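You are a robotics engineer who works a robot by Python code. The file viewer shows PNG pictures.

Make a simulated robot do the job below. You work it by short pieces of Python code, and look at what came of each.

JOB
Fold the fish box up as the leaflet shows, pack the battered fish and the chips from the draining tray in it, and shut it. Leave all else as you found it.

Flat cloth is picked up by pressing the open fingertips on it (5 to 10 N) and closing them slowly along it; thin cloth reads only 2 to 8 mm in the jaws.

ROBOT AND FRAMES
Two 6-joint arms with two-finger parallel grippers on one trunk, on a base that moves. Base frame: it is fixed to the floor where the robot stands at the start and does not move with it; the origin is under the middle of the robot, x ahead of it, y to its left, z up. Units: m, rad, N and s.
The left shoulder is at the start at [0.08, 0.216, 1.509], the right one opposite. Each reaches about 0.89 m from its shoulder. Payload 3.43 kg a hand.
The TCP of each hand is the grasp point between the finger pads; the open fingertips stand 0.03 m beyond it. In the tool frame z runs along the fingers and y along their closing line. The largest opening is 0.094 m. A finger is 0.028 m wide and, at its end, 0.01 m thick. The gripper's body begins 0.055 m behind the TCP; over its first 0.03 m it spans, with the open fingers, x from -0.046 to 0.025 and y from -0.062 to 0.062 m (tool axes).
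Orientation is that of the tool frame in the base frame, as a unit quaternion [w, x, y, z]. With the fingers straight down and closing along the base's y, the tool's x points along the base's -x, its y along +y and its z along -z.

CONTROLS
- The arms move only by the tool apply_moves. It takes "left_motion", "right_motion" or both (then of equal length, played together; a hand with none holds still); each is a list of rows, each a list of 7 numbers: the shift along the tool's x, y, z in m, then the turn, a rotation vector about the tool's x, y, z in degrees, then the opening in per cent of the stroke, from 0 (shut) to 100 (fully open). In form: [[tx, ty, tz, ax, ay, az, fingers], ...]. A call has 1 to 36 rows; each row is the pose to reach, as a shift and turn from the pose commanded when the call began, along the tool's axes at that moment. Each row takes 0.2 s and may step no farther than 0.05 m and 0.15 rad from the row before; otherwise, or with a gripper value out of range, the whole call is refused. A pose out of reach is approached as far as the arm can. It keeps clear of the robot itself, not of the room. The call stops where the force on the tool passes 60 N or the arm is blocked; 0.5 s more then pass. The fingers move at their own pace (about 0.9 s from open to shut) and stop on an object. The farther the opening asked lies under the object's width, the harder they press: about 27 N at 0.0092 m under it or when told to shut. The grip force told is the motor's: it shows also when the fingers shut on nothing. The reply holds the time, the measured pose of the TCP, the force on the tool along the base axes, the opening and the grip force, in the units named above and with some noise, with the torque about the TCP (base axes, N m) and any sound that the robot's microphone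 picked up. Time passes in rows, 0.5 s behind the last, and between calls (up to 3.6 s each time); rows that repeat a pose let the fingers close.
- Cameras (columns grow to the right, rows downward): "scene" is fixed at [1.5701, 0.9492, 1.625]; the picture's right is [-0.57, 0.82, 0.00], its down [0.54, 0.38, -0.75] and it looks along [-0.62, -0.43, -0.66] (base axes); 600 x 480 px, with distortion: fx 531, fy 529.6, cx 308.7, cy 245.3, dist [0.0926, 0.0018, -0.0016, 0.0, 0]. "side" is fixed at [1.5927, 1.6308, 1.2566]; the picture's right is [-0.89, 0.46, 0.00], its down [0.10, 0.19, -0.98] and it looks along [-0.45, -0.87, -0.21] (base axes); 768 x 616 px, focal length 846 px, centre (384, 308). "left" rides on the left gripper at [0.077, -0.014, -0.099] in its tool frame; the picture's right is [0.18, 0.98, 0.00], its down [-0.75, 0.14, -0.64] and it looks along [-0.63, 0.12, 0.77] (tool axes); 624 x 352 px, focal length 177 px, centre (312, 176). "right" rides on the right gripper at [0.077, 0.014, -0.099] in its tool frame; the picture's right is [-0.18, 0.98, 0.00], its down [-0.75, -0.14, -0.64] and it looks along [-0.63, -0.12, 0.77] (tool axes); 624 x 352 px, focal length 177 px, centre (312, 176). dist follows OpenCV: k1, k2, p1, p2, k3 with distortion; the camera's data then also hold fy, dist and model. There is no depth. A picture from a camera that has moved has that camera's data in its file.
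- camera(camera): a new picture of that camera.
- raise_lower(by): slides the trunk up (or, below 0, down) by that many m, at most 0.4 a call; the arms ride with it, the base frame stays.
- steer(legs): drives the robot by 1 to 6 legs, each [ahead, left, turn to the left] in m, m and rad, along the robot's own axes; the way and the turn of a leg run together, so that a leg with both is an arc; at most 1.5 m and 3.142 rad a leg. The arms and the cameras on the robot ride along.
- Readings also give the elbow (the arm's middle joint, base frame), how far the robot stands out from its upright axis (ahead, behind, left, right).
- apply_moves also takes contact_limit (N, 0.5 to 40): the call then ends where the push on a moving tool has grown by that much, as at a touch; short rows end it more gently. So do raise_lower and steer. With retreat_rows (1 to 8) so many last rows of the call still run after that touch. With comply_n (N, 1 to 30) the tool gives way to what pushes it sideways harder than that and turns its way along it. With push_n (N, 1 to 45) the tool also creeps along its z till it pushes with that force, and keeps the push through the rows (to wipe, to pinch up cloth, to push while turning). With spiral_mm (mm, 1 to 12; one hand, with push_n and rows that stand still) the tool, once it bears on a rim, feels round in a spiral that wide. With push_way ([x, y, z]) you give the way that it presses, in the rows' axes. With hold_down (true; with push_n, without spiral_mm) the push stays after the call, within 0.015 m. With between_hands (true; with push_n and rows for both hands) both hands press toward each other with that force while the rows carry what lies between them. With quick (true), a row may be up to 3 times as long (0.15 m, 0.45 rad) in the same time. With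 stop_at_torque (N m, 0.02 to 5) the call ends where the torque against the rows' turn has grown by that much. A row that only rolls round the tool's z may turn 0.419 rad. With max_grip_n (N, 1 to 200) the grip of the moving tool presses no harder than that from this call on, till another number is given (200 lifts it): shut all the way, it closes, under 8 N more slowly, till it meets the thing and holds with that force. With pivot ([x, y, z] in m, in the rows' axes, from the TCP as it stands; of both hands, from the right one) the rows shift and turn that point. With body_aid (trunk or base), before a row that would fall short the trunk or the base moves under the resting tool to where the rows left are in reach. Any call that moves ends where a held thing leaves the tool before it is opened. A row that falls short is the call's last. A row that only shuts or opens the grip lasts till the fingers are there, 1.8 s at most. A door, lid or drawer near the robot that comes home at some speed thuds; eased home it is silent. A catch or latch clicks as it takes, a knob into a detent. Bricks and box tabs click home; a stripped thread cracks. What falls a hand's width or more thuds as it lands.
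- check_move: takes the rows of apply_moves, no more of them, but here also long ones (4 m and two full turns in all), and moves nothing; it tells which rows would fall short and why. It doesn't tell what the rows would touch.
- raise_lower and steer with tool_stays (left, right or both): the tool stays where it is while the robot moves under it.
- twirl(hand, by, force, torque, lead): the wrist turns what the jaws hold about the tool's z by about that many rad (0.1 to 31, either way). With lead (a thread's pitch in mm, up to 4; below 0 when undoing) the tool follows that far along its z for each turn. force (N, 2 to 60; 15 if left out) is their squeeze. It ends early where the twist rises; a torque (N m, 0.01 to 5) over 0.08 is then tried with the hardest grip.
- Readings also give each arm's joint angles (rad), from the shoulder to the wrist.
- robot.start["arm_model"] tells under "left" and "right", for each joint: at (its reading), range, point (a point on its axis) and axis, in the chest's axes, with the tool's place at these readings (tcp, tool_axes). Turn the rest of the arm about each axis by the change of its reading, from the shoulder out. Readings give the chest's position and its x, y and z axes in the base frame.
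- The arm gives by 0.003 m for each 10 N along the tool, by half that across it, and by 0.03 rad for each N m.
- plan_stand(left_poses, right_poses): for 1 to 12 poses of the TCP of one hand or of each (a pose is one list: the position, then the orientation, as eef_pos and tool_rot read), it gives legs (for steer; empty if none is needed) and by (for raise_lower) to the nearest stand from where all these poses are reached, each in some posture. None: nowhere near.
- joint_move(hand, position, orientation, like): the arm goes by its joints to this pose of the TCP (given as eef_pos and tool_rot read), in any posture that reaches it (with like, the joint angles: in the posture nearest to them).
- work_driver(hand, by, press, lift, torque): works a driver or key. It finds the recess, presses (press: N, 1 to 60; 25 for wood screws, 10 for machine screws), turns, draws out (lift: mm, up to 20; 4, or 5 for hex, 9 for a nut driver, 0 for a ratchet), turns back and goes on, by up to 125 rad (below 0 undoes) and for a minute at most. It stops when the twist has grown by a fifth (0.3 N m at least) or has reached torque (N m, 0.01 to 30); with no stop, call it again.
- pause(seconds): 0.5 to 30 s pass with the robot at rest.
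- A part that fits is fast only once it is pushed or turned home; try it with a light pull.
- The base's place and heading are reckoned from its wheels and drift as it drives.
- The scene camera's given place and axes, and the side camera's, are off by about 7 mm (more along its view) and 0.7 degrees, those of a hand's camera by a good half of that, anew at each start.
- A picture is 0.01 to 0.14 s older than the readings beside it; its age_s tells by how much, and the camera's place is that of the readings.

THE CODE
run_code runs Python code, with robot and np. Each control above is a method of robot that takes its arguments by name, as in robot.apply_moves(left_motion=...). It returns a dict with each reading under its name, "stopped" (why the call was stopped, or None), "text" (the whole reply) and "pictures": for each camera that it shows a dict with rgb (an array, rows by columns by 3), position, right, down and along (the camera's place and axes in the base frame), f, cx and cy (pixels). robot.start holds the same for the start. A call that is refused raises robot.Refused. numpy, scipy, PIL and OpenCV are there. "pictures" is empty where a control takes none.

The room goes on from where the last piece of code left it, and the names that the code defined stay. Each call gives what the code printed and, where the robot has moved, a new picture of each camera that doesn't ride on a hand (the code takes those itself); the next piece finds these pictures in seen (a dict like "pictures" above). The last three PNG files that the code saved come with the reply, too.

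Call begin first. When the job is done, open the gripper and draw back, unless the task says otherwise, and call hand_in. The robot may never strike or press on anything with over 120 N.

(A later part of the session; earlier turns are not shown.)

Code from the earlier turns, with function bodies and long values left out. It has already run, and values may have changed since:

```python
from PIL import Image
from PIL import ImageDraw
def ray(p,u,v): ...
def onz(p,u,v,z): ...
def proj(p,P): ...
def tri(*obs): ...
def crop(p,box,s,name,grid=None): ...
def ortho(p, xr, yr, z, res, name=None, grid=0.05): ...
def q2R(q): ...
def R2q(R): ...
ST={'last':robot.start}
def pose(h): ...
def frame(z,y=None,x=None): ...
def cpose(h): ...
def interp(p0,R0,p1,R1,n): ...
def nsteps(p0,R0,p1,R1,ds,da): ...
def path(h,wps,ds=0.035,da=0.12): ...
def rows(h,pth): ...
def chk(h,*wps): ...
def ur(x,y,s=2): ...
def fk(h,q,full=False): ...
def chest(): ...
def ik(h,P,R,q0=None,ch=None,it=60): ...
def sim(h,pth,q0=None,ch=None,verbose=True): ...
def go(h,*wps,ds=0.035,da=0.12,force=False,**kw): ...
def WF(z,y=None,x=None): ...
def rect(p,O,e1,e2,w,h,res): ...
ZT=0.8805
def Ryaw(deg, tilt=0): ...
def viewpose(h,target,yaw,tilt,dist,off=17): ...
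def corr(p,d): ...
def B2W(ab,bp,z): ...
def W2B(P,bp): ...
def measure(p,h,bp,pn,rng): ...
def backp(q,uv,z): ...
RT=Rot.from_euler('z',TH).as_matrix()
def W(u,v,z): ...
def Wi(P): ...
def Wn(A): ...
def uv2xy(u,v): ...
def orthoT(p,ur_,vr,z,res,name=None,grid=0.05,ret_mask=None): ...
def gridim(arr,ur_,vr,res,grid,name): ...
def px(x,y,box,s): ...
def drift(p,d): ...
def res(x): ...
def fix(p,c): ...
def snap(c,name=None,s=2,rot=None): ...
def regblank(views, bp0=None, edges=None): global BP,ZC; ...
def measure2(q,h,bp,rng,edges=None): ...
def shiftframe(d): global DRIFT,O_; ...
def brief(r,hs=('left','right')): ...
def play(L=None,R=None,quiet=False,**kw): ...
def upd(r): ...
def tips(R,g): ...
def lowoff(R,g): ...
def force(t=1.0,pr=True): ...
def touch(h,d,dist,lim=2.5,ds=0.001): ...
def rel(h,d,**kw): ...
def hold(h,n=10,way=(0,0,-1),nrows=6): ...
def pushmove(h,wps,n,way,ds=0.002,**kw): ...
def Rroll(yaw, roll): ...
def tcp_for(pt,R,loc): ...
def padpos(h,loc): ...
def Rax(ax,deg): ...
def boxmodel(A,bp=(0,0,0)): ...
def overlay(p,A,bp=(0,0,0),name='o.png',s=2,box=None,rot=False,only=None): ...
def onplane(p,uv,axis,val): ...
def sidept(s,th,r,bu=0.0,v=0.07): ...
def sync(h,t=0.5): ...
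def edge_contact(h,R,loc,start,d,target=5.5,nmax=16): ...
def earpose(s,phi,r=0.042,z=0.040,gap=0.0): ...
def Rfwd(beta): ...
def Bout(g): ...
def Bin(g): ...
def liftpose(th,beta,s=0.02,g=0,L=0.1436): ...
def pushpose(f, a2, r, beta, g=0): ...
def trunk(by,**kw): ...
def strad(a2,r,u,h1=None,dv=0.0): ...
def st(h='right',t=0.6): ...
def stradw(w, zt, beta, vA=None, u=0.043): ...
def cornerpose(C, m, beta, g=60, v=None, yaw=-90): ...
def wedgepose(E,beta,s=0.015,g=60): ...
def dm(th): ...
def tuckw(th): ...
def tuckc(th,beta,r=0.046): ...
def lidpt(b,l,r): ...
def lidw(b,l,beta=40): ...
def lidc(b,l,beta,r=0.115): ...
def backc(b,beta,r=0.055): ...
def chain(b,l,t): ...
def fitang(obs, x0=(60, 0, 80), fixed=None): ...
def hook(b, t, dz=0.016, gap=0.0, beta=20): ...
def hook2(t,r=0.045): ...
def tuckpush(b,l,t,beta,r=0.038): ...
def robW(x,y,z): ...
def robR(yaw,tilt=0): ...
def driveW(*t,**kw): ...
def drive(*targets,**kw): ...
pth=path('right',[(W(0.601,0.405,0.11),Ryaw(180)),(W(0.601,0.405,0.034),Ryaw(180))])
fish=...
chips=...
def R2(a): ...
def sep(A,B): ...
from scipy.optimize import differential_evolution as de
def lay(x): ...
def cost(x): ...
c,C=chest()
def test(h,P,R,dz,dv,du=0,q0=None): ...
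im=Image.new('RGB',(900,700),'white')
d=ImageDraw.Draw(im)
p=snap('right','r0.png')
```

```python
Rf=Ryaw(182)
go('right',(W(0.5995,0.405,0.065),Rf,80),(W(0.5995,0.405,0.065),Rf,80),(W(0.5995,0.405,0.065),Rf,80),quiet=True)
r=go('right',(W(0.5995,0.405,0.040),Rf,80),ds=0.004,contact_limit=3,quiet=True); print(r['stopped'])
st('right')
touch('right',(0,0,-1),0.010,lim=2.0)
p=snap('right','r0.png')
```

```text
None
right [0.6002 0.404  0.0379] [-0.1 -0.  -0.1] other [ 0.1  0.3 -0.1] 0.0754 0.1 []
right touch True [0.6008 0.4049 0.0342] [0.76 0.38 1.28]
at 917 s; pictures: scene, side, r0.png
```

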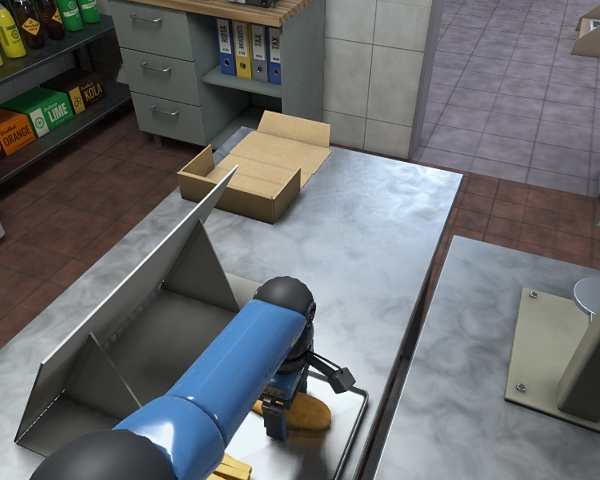

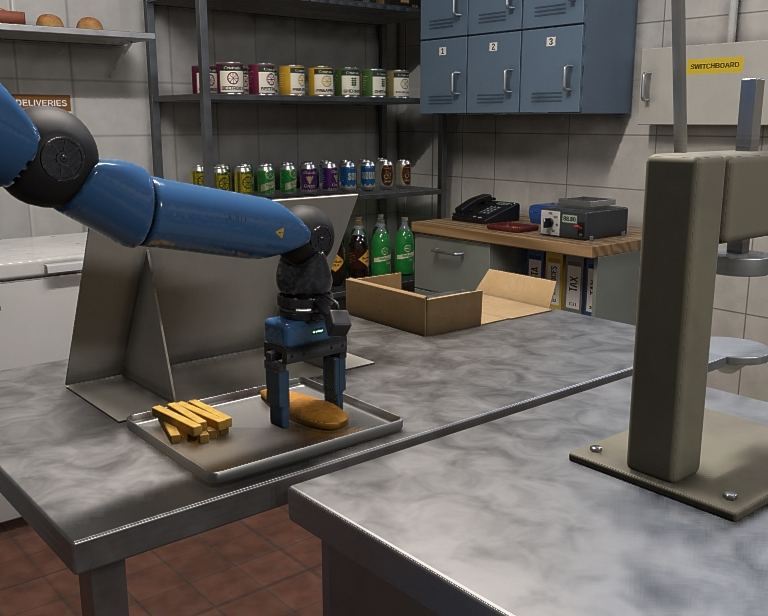

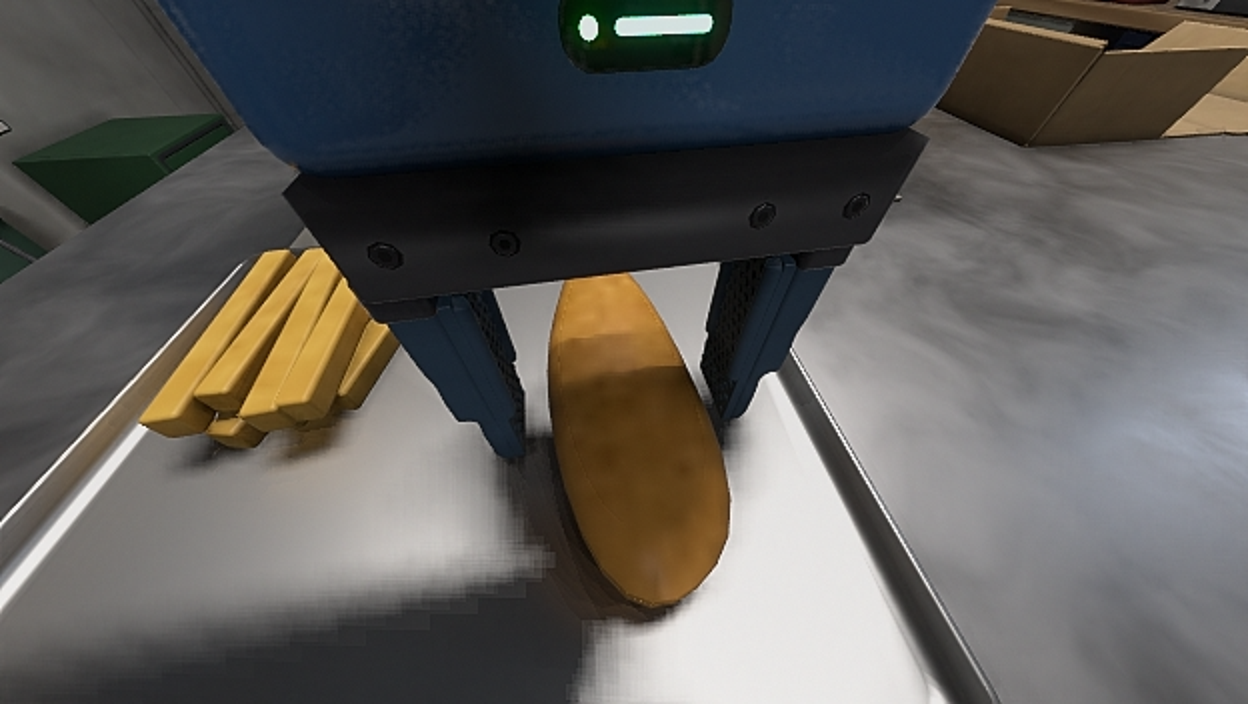

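```python
p0=W(0.5995,0.405,0.0365)
go('right',(p0,Rf,80),quiet=True); st('right')
p0=cpose('right')[0]
r=go('right',*[(p0,Rf,0)]*10,max_grip_n=7,quiet=True); st('right')
go('right',(p0+[0,0,0.012],Rf,0),ds=0.003,quiet=True); st('right',1.0)
p=snap('right','r0.png')
```

```text
right [0.5989 0.4034 0.036 ] [0.3 0.1 0.2] other [-0.2  0.1  0.3] 0.0754 0.1 []
right [0.5986 0.4042 0.0352] [-0.3 -0.2  0.1] other [ 0.1 -0.1  0.1] 0.0547 4.2 []
right [0.5992 0.4056 0.048 ] [ 0.1 -0.1 -1.4] other [0.1 0.2 0.2] 0.0546 4.7 []
at 925 s; pictures: scene, side, r0.png
```

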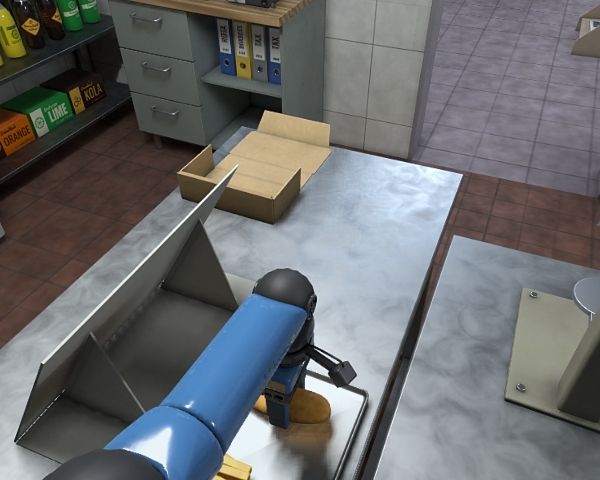

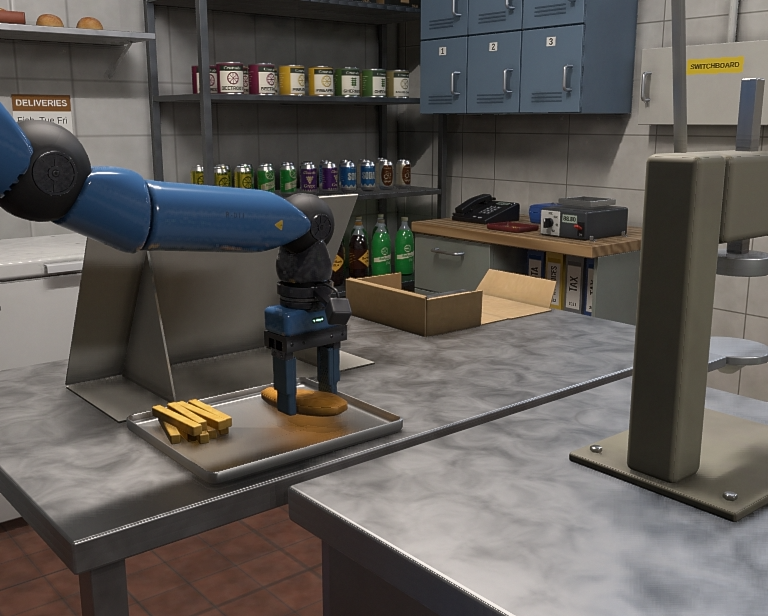

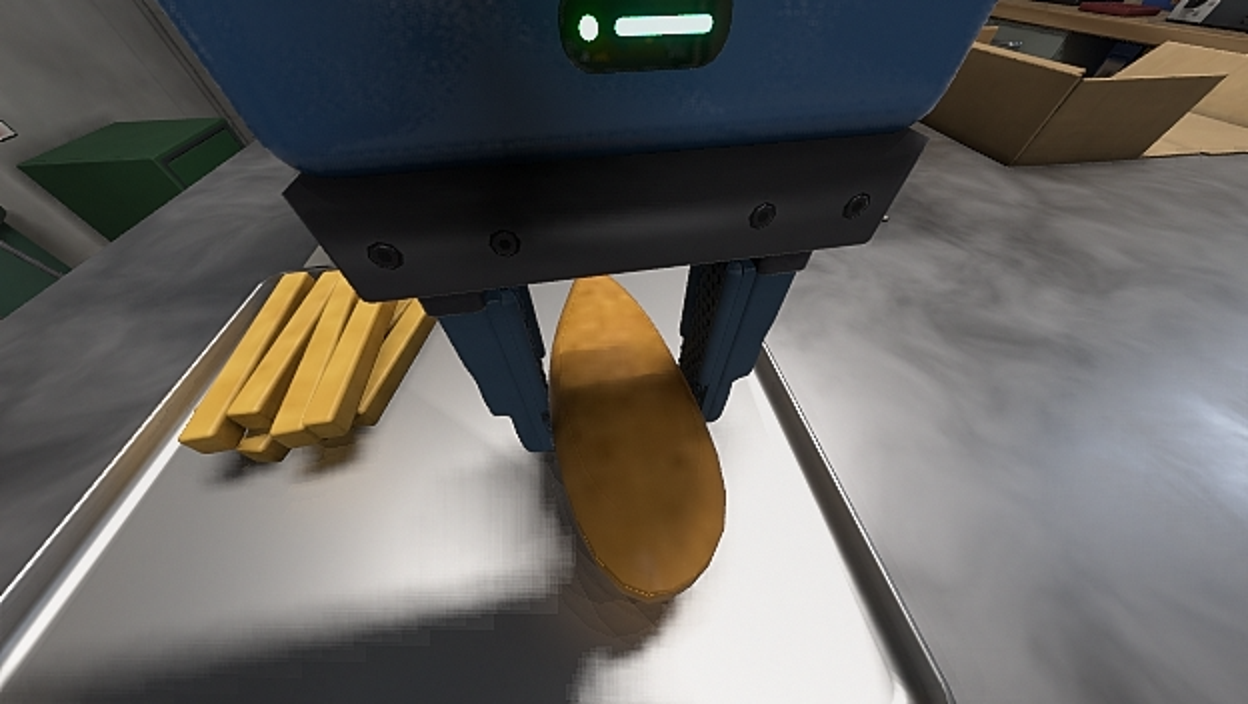

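```python
p0=cpose('right')[0]
go('right',*[(p0,Rf,0)]*5,max_grip_n=10,quiet=True); st('right')
pa=snap('right')
go('right',(p0+[0,0,0.02],Rf,0),ds=0.005,quiet=True); st('right',10)
pb=snap('right')
def side2(a,b,name,box=(230,10,400,240),s=3):
    ims=[Image.fromarray(x['rgb']).crop(box).rotate(180) for x in(a,b)]
    im=Image.new('RGB',(ims[0].width*2,ims[0].height)); im.paste(ims[0],(0,0)); im.paste(ims[1],(ims[0].width,0)); im.resize((im.width*s,im.height*s),Image.BICUBIC).save(name)
side2(pa,pb,'c.png')
FISH0=pb
```

```text
right [0.5994 0.4054 0.0479] [-0.   0.  -1.2] other [-0.1 -0.2 -0.1] 0.0539 8.2 []
right [0.5981 0.4046 0.0689] [ 0.   0.1 -1.1] other [-0.  0.  0.] 0.0533 8.1 []
at 938 s; pictures: scene, side, c.png
```

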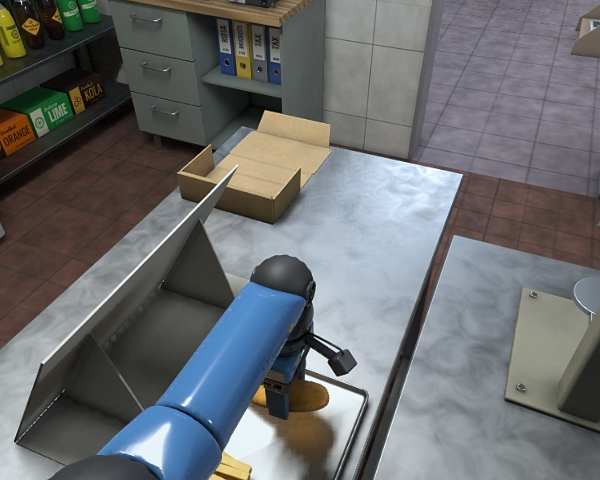

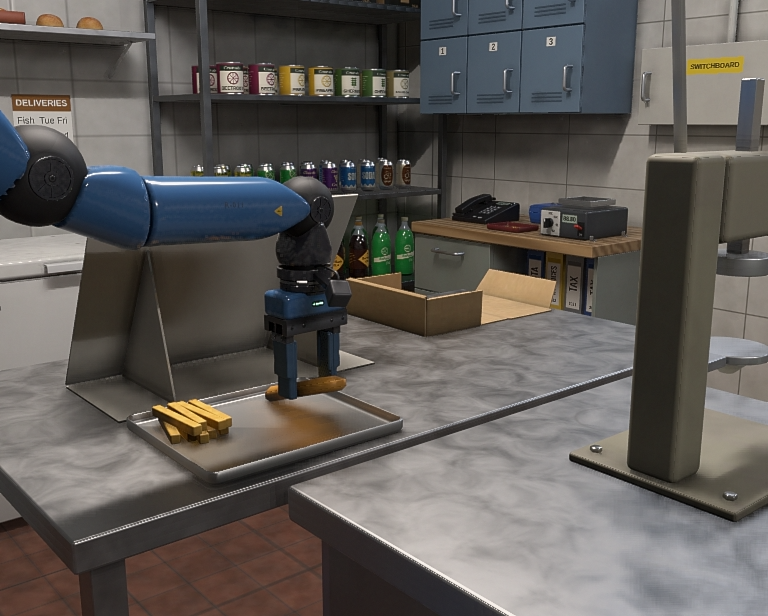

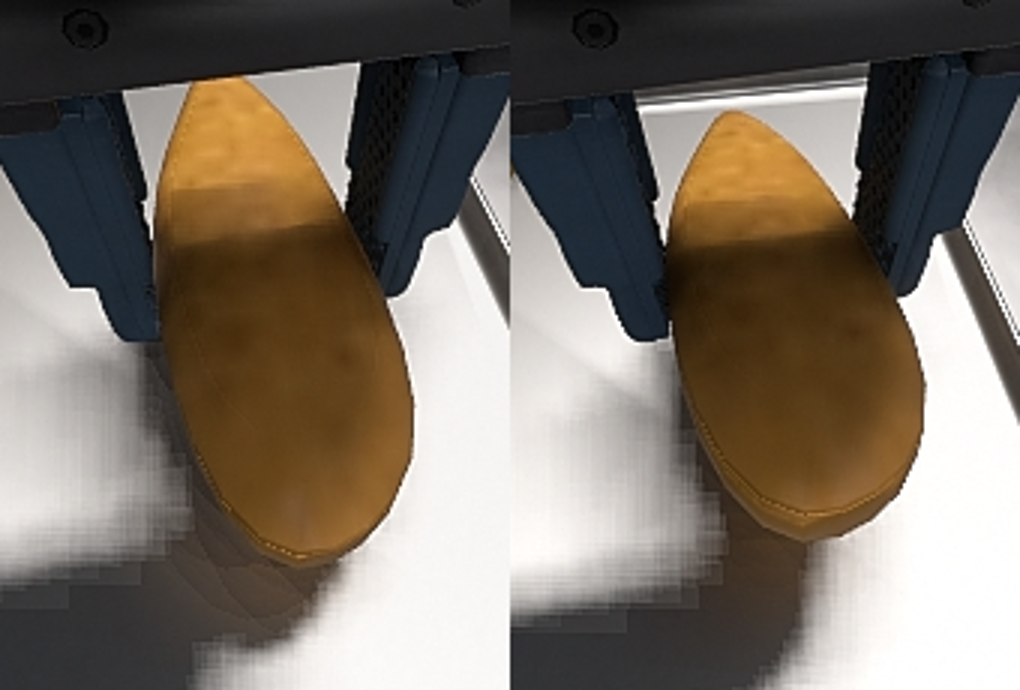

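```python
r=robot.pause(seconds=2); print([l for l in r['text'].split('\n') if 'torque' in l])
go('right',(W(0.5995,0.405,0.046),Rf,0),ds=0.003,quiet=True)
r=go('right',(W(0.5995,0.405,0.035),Rf,0),ds=0.001,contact_limit=3,quiet=True); print(r['stopped']); st('right')
p0=cpose('right')[0]
go('right',*[(p0,Rf,80)]*5,quiet=True)
go('right',(W(0.5995,0.405,0.075),Rf,80),ds=0.01,quiet=True); st('right')
p=snap('right','r0.png')
orthoT(p,(0.52,0.70),(0.28,0.50),0.014,0.0003,'o0.png',0.02)
# outline-based centre of mass
vs=np.linspace(-0.1,0.071,200); 
o=fish[np.argsort(fish[:,1])]
Rr=fish[:11]; Ll=fish[10:][::-1]; Ll=np.vstack([fish[:1],Ll])
w=np.interp(vs,Rr[:,1],Rr[:,0])-np.interp(vs,Ll[:,1],Ll[:,0])
print('com flat',0.405+(w*vs).sum()/w.sum(),'com w2',0.405+(w*w*vs).sum()/(w*w).sum())
```

```text
['left_ft_torque: [-0.01, -0.02, -0.01]', 'right_ft_torque: [-0.01, 0.0, 0.01]']
stopped in row 11 (right hand): the force on the tool changed by as much as was asked; the commanded pose now lies on the row's line, as far along as the tool got
right [0.5993 0.4057 0.037 ] [ 0.1 -0.1 -0.6] other [0.3 0.  0.1] 0.0532 8.4 []
right [0.5982 0.4049 0.0744] [-0.2 -0.3  0.1] other [ 0.   0.  -0.3] 0.0751 0.0 []
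com flat 0.3993307480082543 com w2 0.40361172675447826
at 949 s; pictures: scene, side, r0.png, o0.png
```

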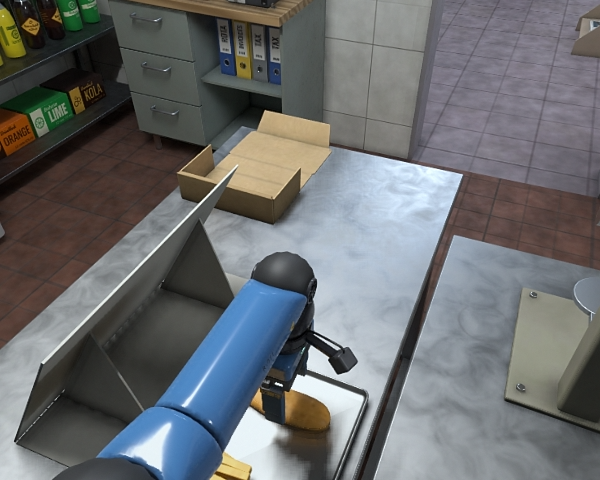

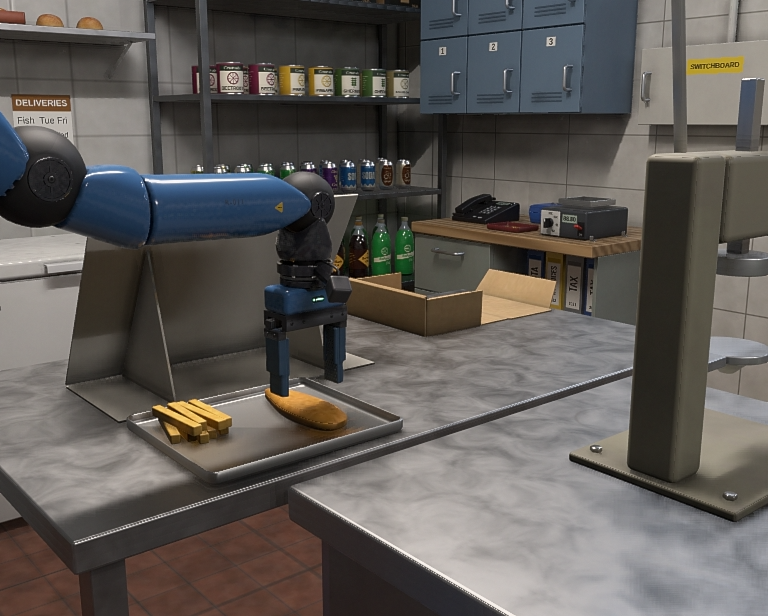

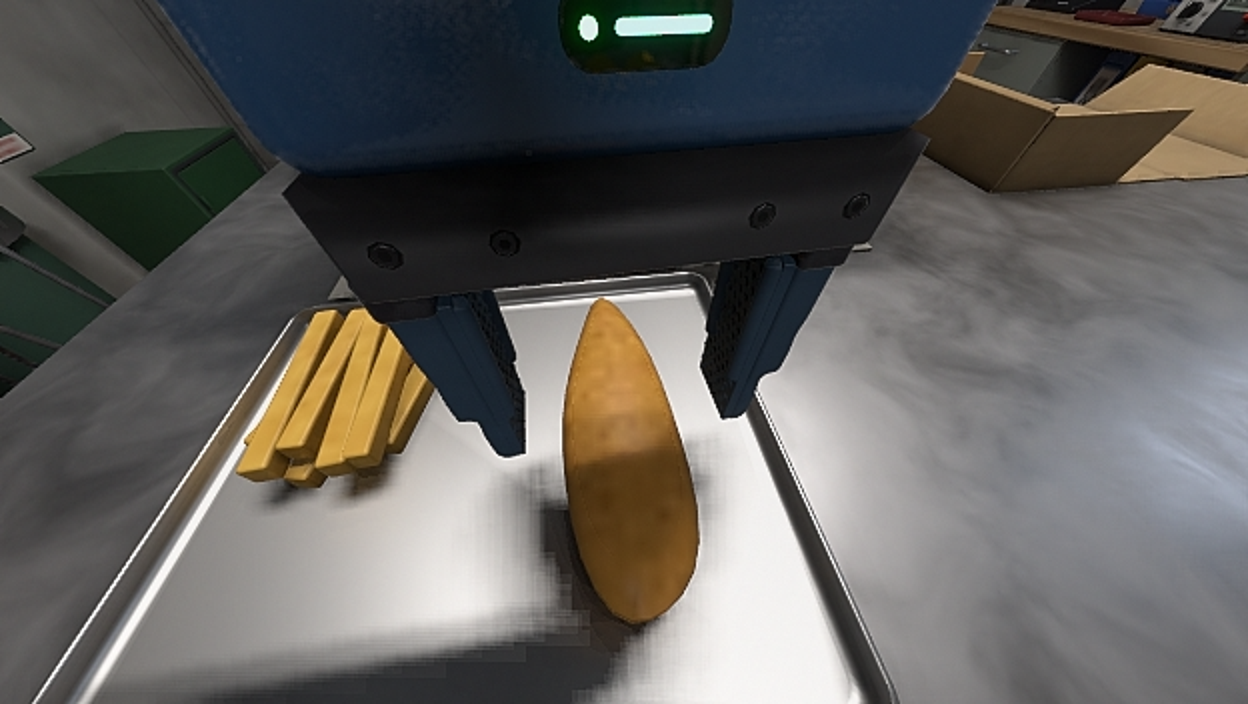

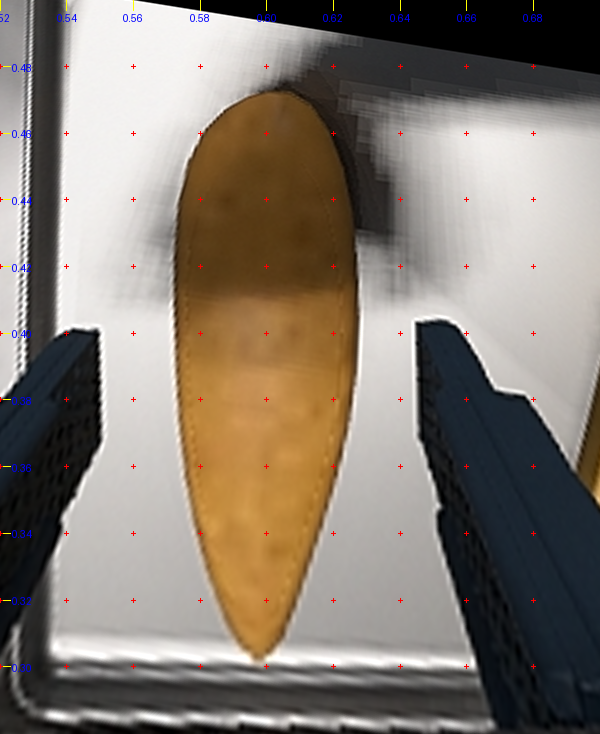

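```python
Rf=Ryaw(179)
def gripfish(u,v,N=10):
    go('right',(W(u,v,0.065),Rf,80),ds=0.01,quiet=True)
    r=go('right',(W(u,v,0.0375),Rf,80),ds=0.004,contact_limit=3,quiet=True); print(r['stopped']); st('right')
    p0=cpose('right')[0]
    go('right',*[(p0,Rf,0)]*10,max_grip_n=N,quiet=True); st('right')
    pa=snap('right')
    go('right',(p0+[0,0,0.025],Rf,0),ds=0.004,quiet=True); st('right',8)
    pb=snap('right'); side2(pa,pb,'c.png'); return pa,pb
pa,pb=gripfish(0.6,0.384)
```

```text
None
right [0.6002 0.3831 0.0372] [ 0.1  0.  -0.3] other [ 0.2  0.1 -0.1] 0.0751 0.1 []
right [0.6001 0.3835 0.0374] [0.7 0.3 0.6] other [-0.2  0.  -0.3] 0.0511 7.8 []
right [0.5999 0.3844 0.0608] [-0.   0.  -1.3] other [ 0.  -0.   0.1] 0.051 7.7 []
at 967 s; pictures: scene, side, c.png
```

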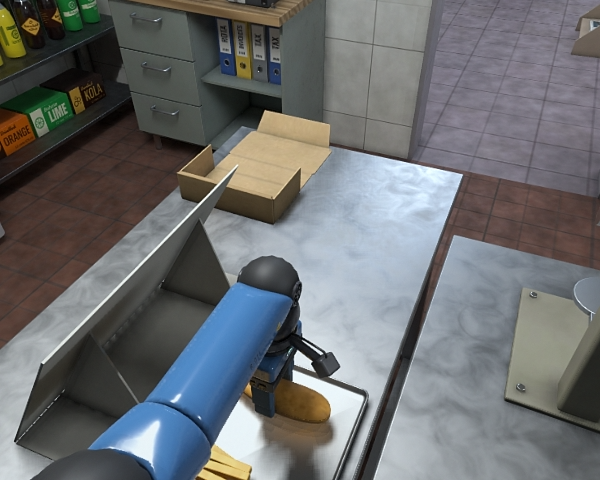

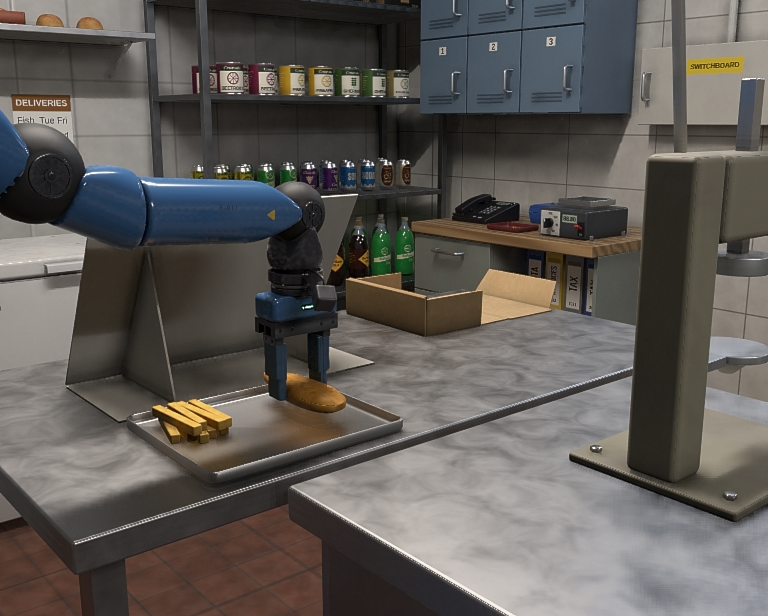

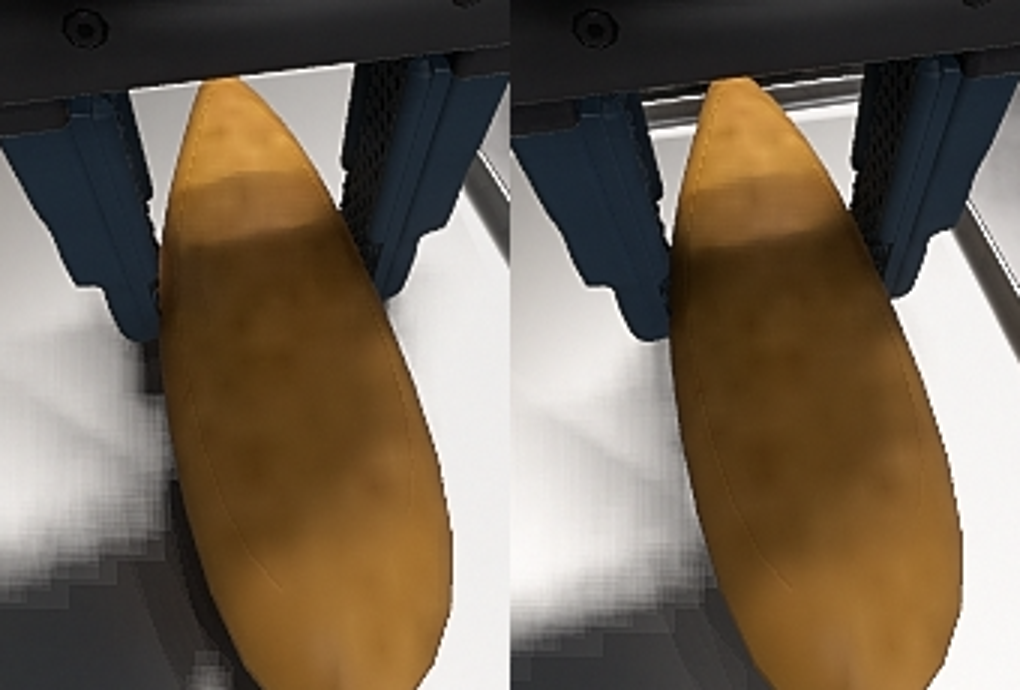

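```python
FISH0=pb
go('right',(W(0.6,0.40,0.10),Rf,0),ds=0.008,quiet=True)
trunk(0.07)
st('right'); print(Wi(pose('left')[0]))
c,C=chest(); print(Wi(c))
for dv in(0.17,0.21):
    print('  chips L',dv,test('left',W(0.734,0.348,0.034),Ryaw(170),0,dv),test('left',W(0.734,0.348,0.14),Ryaw(170),0,dv)[:2])
for x in(0.52,0.48,0.44):
  for z in(0.15,0.12):
    print(x,z,test('right',robW(x,-0.30,ZT+z),Rf,0,0))
```

```text
t=970.4
 left: p=[ 0.8801 -0.0359  0.2589] z=[-0.575  0.009 -0.818] y=[-0.011 -1.    -0.003] F=[-0.33  0.46 -0.2 ] w=0.0936 gf=0.1
 right: p=[0.6007 0.3978 0.1686] z=[-0.002 -0.001 -1.   ] y=[ 1.    -0.023 -0.002] F=[ 0.28 -0.15 -1.5 ] w=0.051 gf=8.1
[1.2824 0.1899 0.6129]
right [0.6008 0.3979 0.169 ] [ 0.1  0.1 -1.6] other [-0.1  0.1 -0.1] 0.051 8.1 []
[ 0.8803 -0.0359  0.2591]
[1.2827 0.19   0.6129]
  chips L 0.17 (0.0, np.float64(0.53), array([-0.4 ,  0.47,  0.  ,  1.01,  0.  , -1.48,  1.81])) (0.0001, np.float64(0.19))
  chips L 0.21 (0.0, np.float64(0.5), array([-0.32,  0.41,  0.  ,  1.09,  0.  , -1.51,  1.73])) (0.0, np.float64(0.16))
0.52 0.15 (0.0, np.float64(0.07), array([ 0.19,  0.28,  0.  ,  1.67, -0.  , -1.94, -1.75]))
0.52 0.12 (0.0, np.float64(0.15), array([ 0.19,  0.26,  0.  ,  1.59, -0.  , -1.85, -1.75]))
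0.48 0.15 (0.0001, np.float64(0.03), array([ 0.2 ,  0.17,  0.  ,  1.81, -0.  , -1.98, -1.77]))
0.48 0.12 (0.0001, np.float64(0.12), array([ 0.2 ,  0.15,  0.  ,  1.74, -0.  , -1.89, -1.77]))
0.44 0.15 (0.0003, np.float64(0.0), array([ 0.23,  0.07,  0.  ,  1.94, -0.  , -2.01, -1.79]))
0.44 0.12 (0.0, np.float64(0.09), array([ 0.23,  0.05,  0.  ,  1.87, -0.  , -1.91, -1.79]))
at 971 s; pictures: scene, side
```

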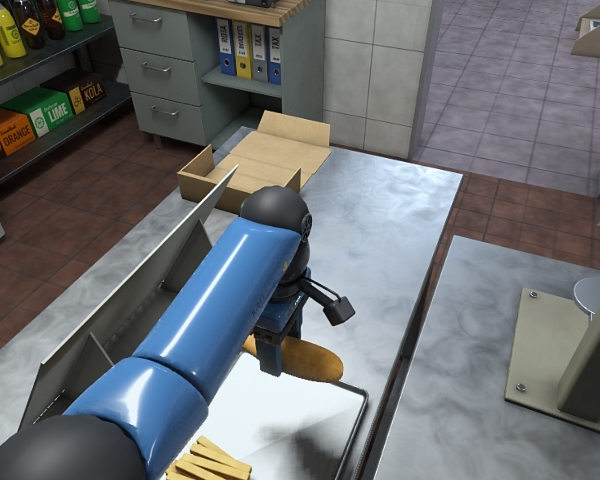

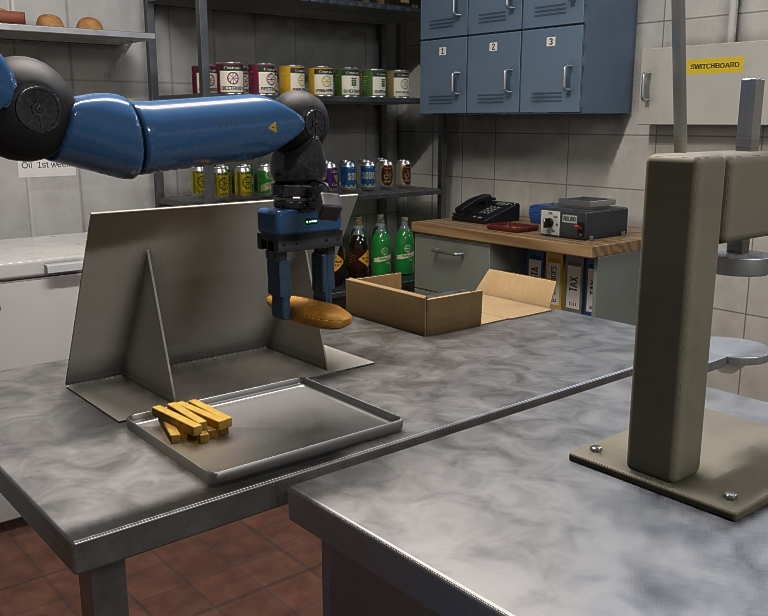

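```python
go('right',(W(0.70,0.44,0.15),Rf,0),(robW(0.46,-0.25,ZT+0.125),Rf,0),ds=0.015,quiet=True)
go('left',(robW(0.37,0.23,ZT+0.17),robR(0,20)),quiet=True)
driveW((1.286,0.36,179))
st('right'); print(Wi(pose('left')[0]))
side2(FISH0,snap('right'),'c.png')
```

```text
t=979.1
 left: p=[0.9126 0.1418 0.1736] z=[-0.342  0.004 -0.94 ] y=[-0.017 -1.     0.002] F=[-0.   -0.61  1.  ] w=0.0936 gf=0.0
 right: p=[0.8301 0.628  0.1234] z=[-0.    -0.003 -1.   ] y=[ 1.    -0.021 -0.   ] F=[ 0.95  0.25 -1.5 ] w=0.051 gf=8.3
base [1.2837 0.3681] 179.0 [0.506, 0.371, 0.351, 0.375]
right [0.8309 0.626  0.1246] [ 0.7 -0.2 -1.4] other [-0.2  0.4 -0. ] 0.051 7.8 []
[0.912  0.1415 0.1749]
at 980 s; pictures: scene, side, c.png
```

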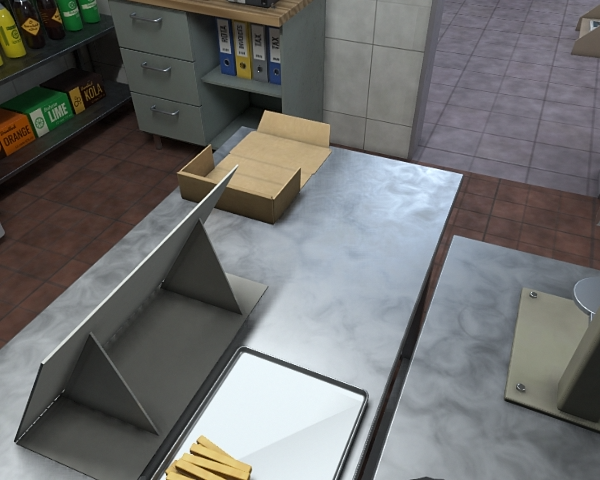

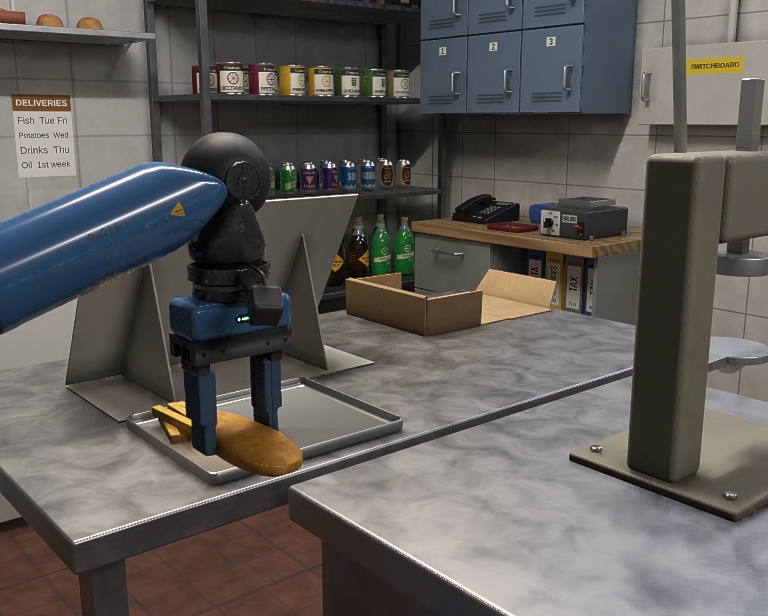

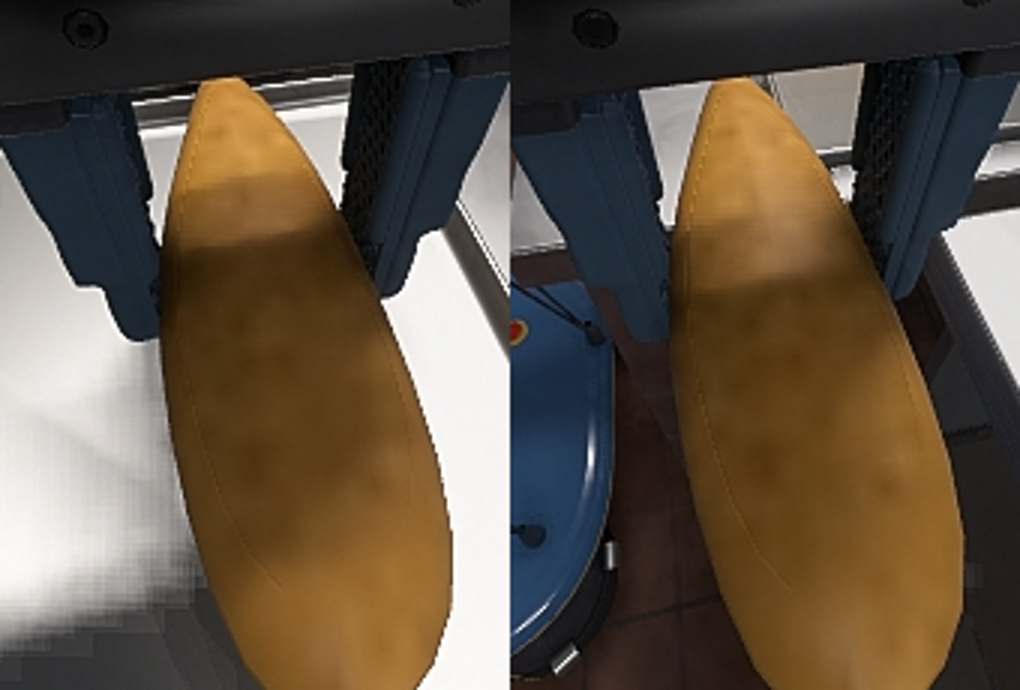

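```python
go('left',(W(0.89,0.30,0.135),Ryaw(120,5),100),(W(0.80,0.36,0.12),Ryaw(160),100),(W(0.734,0.36,0.11),Ryaw(172),100),ds=0.02,quiet=True)
st('left'); c1=snap('left')
go('left',(W(0.734,0.348,0.075),Ryaw(172),100),ds=0.01,quiet=True)
st('left'); c2=snap('left','l0.png')
orthoT(c2,(0.66,0.82),(0.27,0.43),0.024,0.00025,'o0.png',0.02)
orthoT(c1,(0.66,0.82),(0.27,0.43),0.013,0.00025,'o1.png',0.02)
```

```text
left [0.7318 0.3599 0.1088] [-0.   0.1 -0.2] other [-0.1 -0.2 -1.5] 0.0936 0.1 []
left [0.7349 0.3476 0.0729] [-0.  0.  0.] other [-0.1 -0.  -1.4] 0.0936 0.0 []
at 987 s; pictures: scene, side, l0.png, o0.png, o1.png
```

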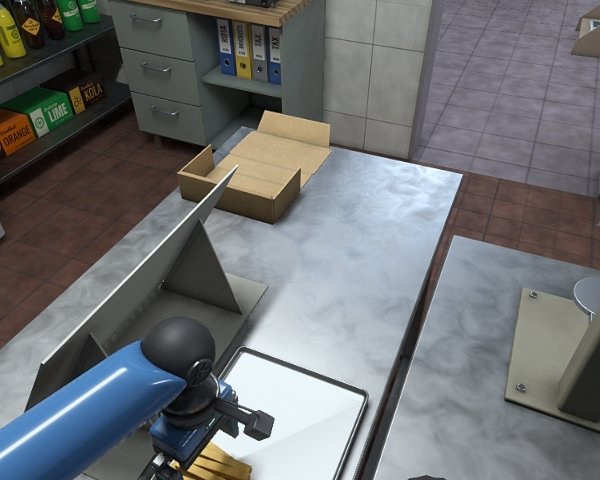

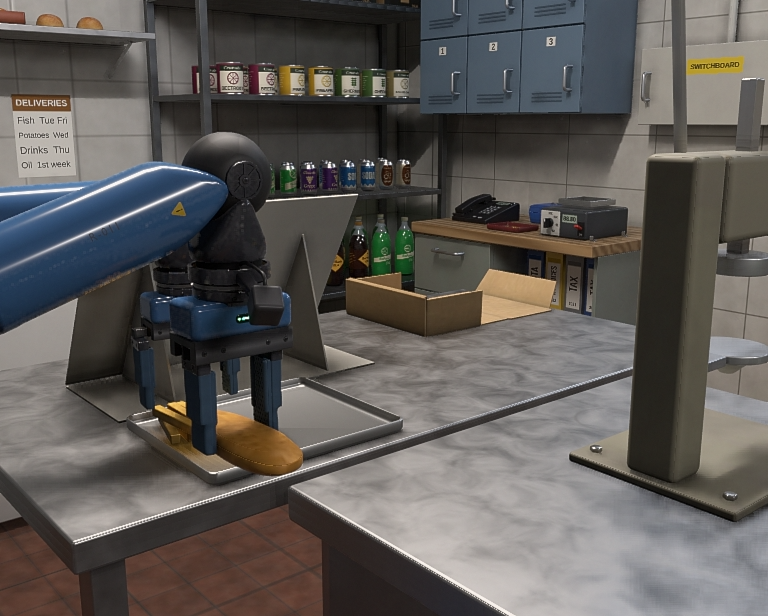

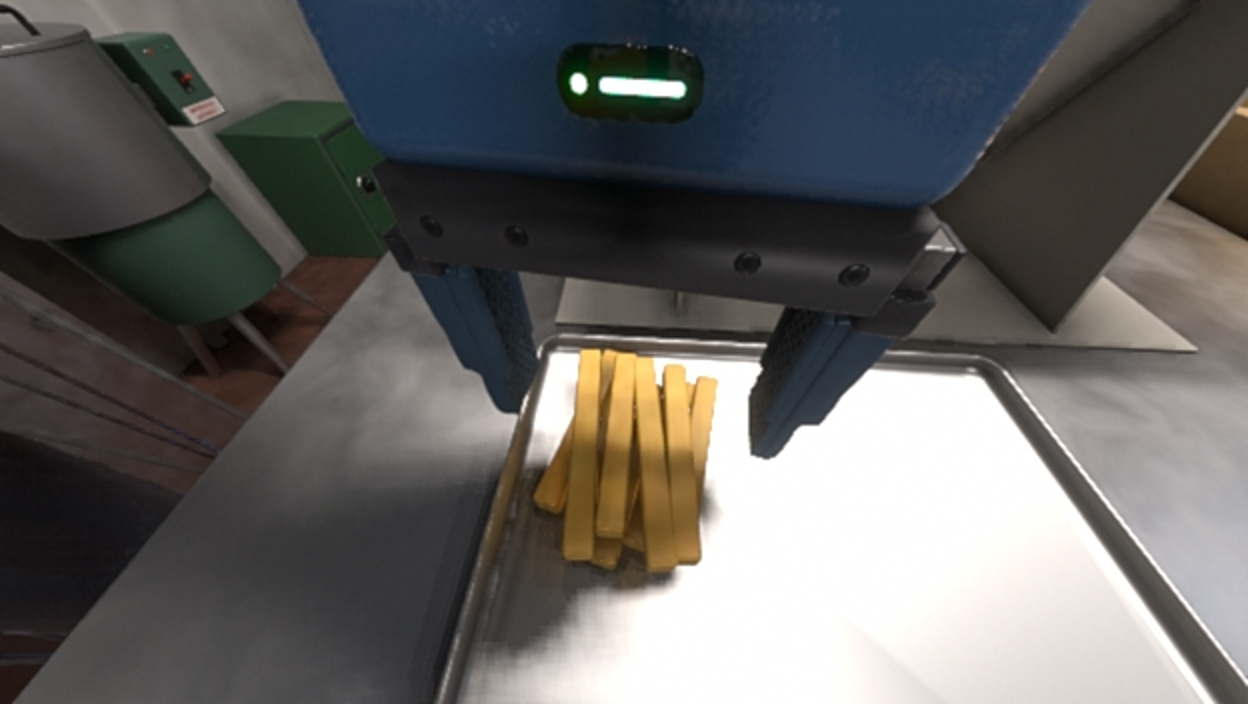

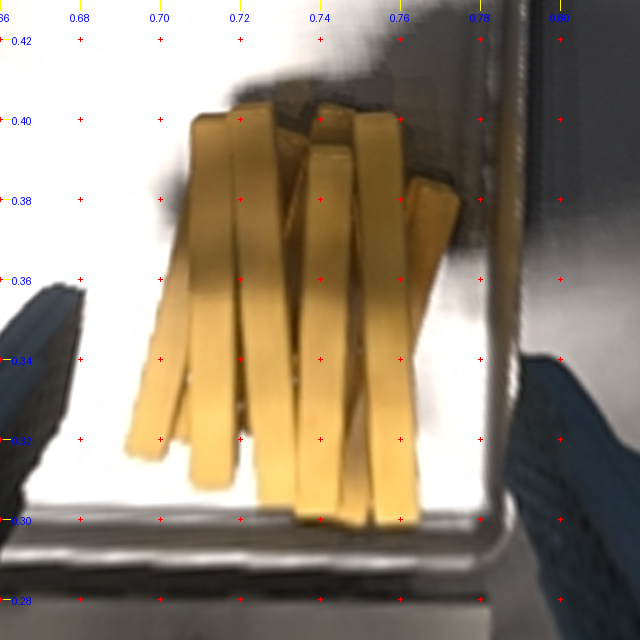

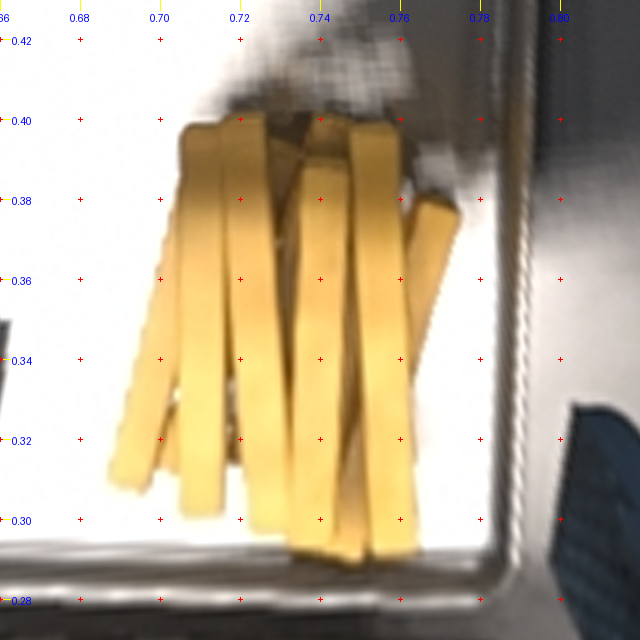

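```python
Rc=Ryaw(175); tg=np.array([0.7285,0.3487])
go('left',(W(*tg,0.066),Rc,89),(W(*tg,0.066),Rc,89),(W(*tg,0.066),Rc,89),(W(*tg,0.066),Rc,89),quiet=True)
go('left',(W(*tg,0.060),Rc,89),ds=0.002,quiet=True)
st('left')
r=go('left',(W(*tg,0.0375),Rc,89),ds=0.0015,contact_limit=2,quiet=True); print(r['stopped'])
st('left'); c2=snap('left','l0.png')
```

```text
left [0.7281 0.3474 0.0572] [ 0.1 -0.2  0.1] other [ 0.1 -0.2 -1.3] 0.0838 0.0 []
None
left [0.7269 0.347  0.0359] [ 0.1 -0.3  0.1] other [ 0.  -0.1 -1.7] 0.0837 0.3 []
at 993 s; pictures: scene, side, l0.png
```

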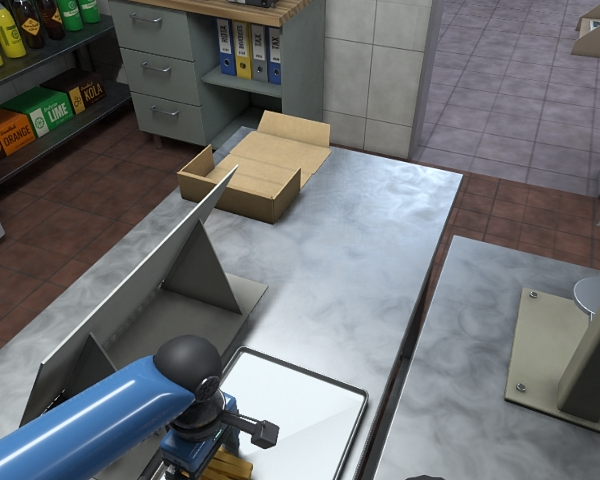

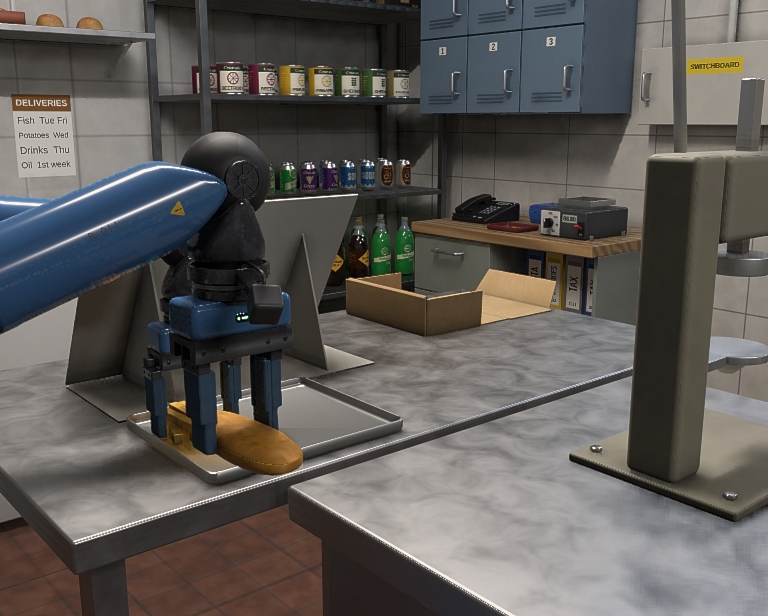

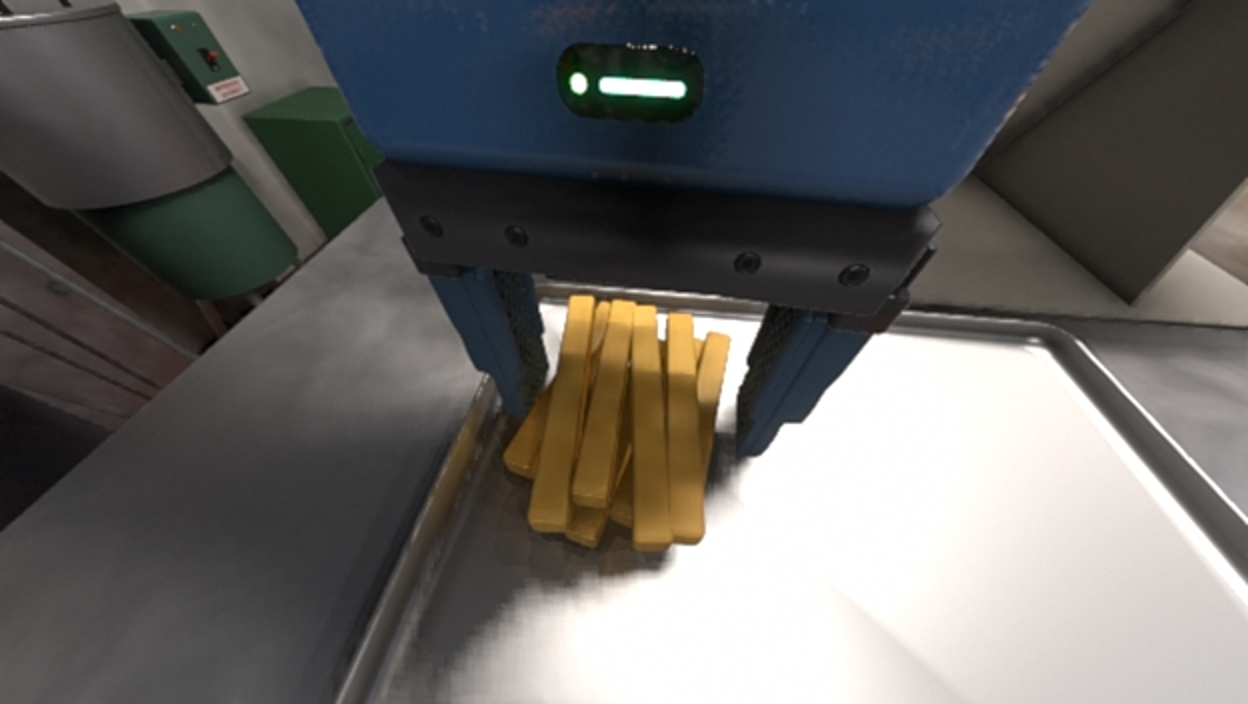

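```python
p0=cpose('left')[0]
go('left',*[(p0,Rc,0)]*10,max_grip_n=6,quiet=True); st('left')
pa=snap('left')
go('left',*[(p0,Rc,0)]*5,max_grip_n=10,quiet=True); st('left')
go('left',(p0+[0,0,0.012],Rc,0),ds=0.002,quiet=True); st('left',6)
pb=snap('left','l0.png'); side2(pa,pb,'c.png',box=(220,40,400,240))
```

```text
left [0.7281 0.3479 0.035 ] [-0.5 -0.2  0.2] other [ 0.2  0.2 -1.5] 0.0735 5.2 []
left [0.7284 0.3467 0.0354] [ 0.1 -0.1  0.5] other [-0.2  0.2 -1.6] 0.0718 8.5 []
left [0.7287 0.3476 0.0476] [ 0.  -0.2 -1. ] other [-0.1 -0.1 -1.3] 0.072 8.6 []
at 1007 s; pictures: scene, side, l0.png, c.png
```

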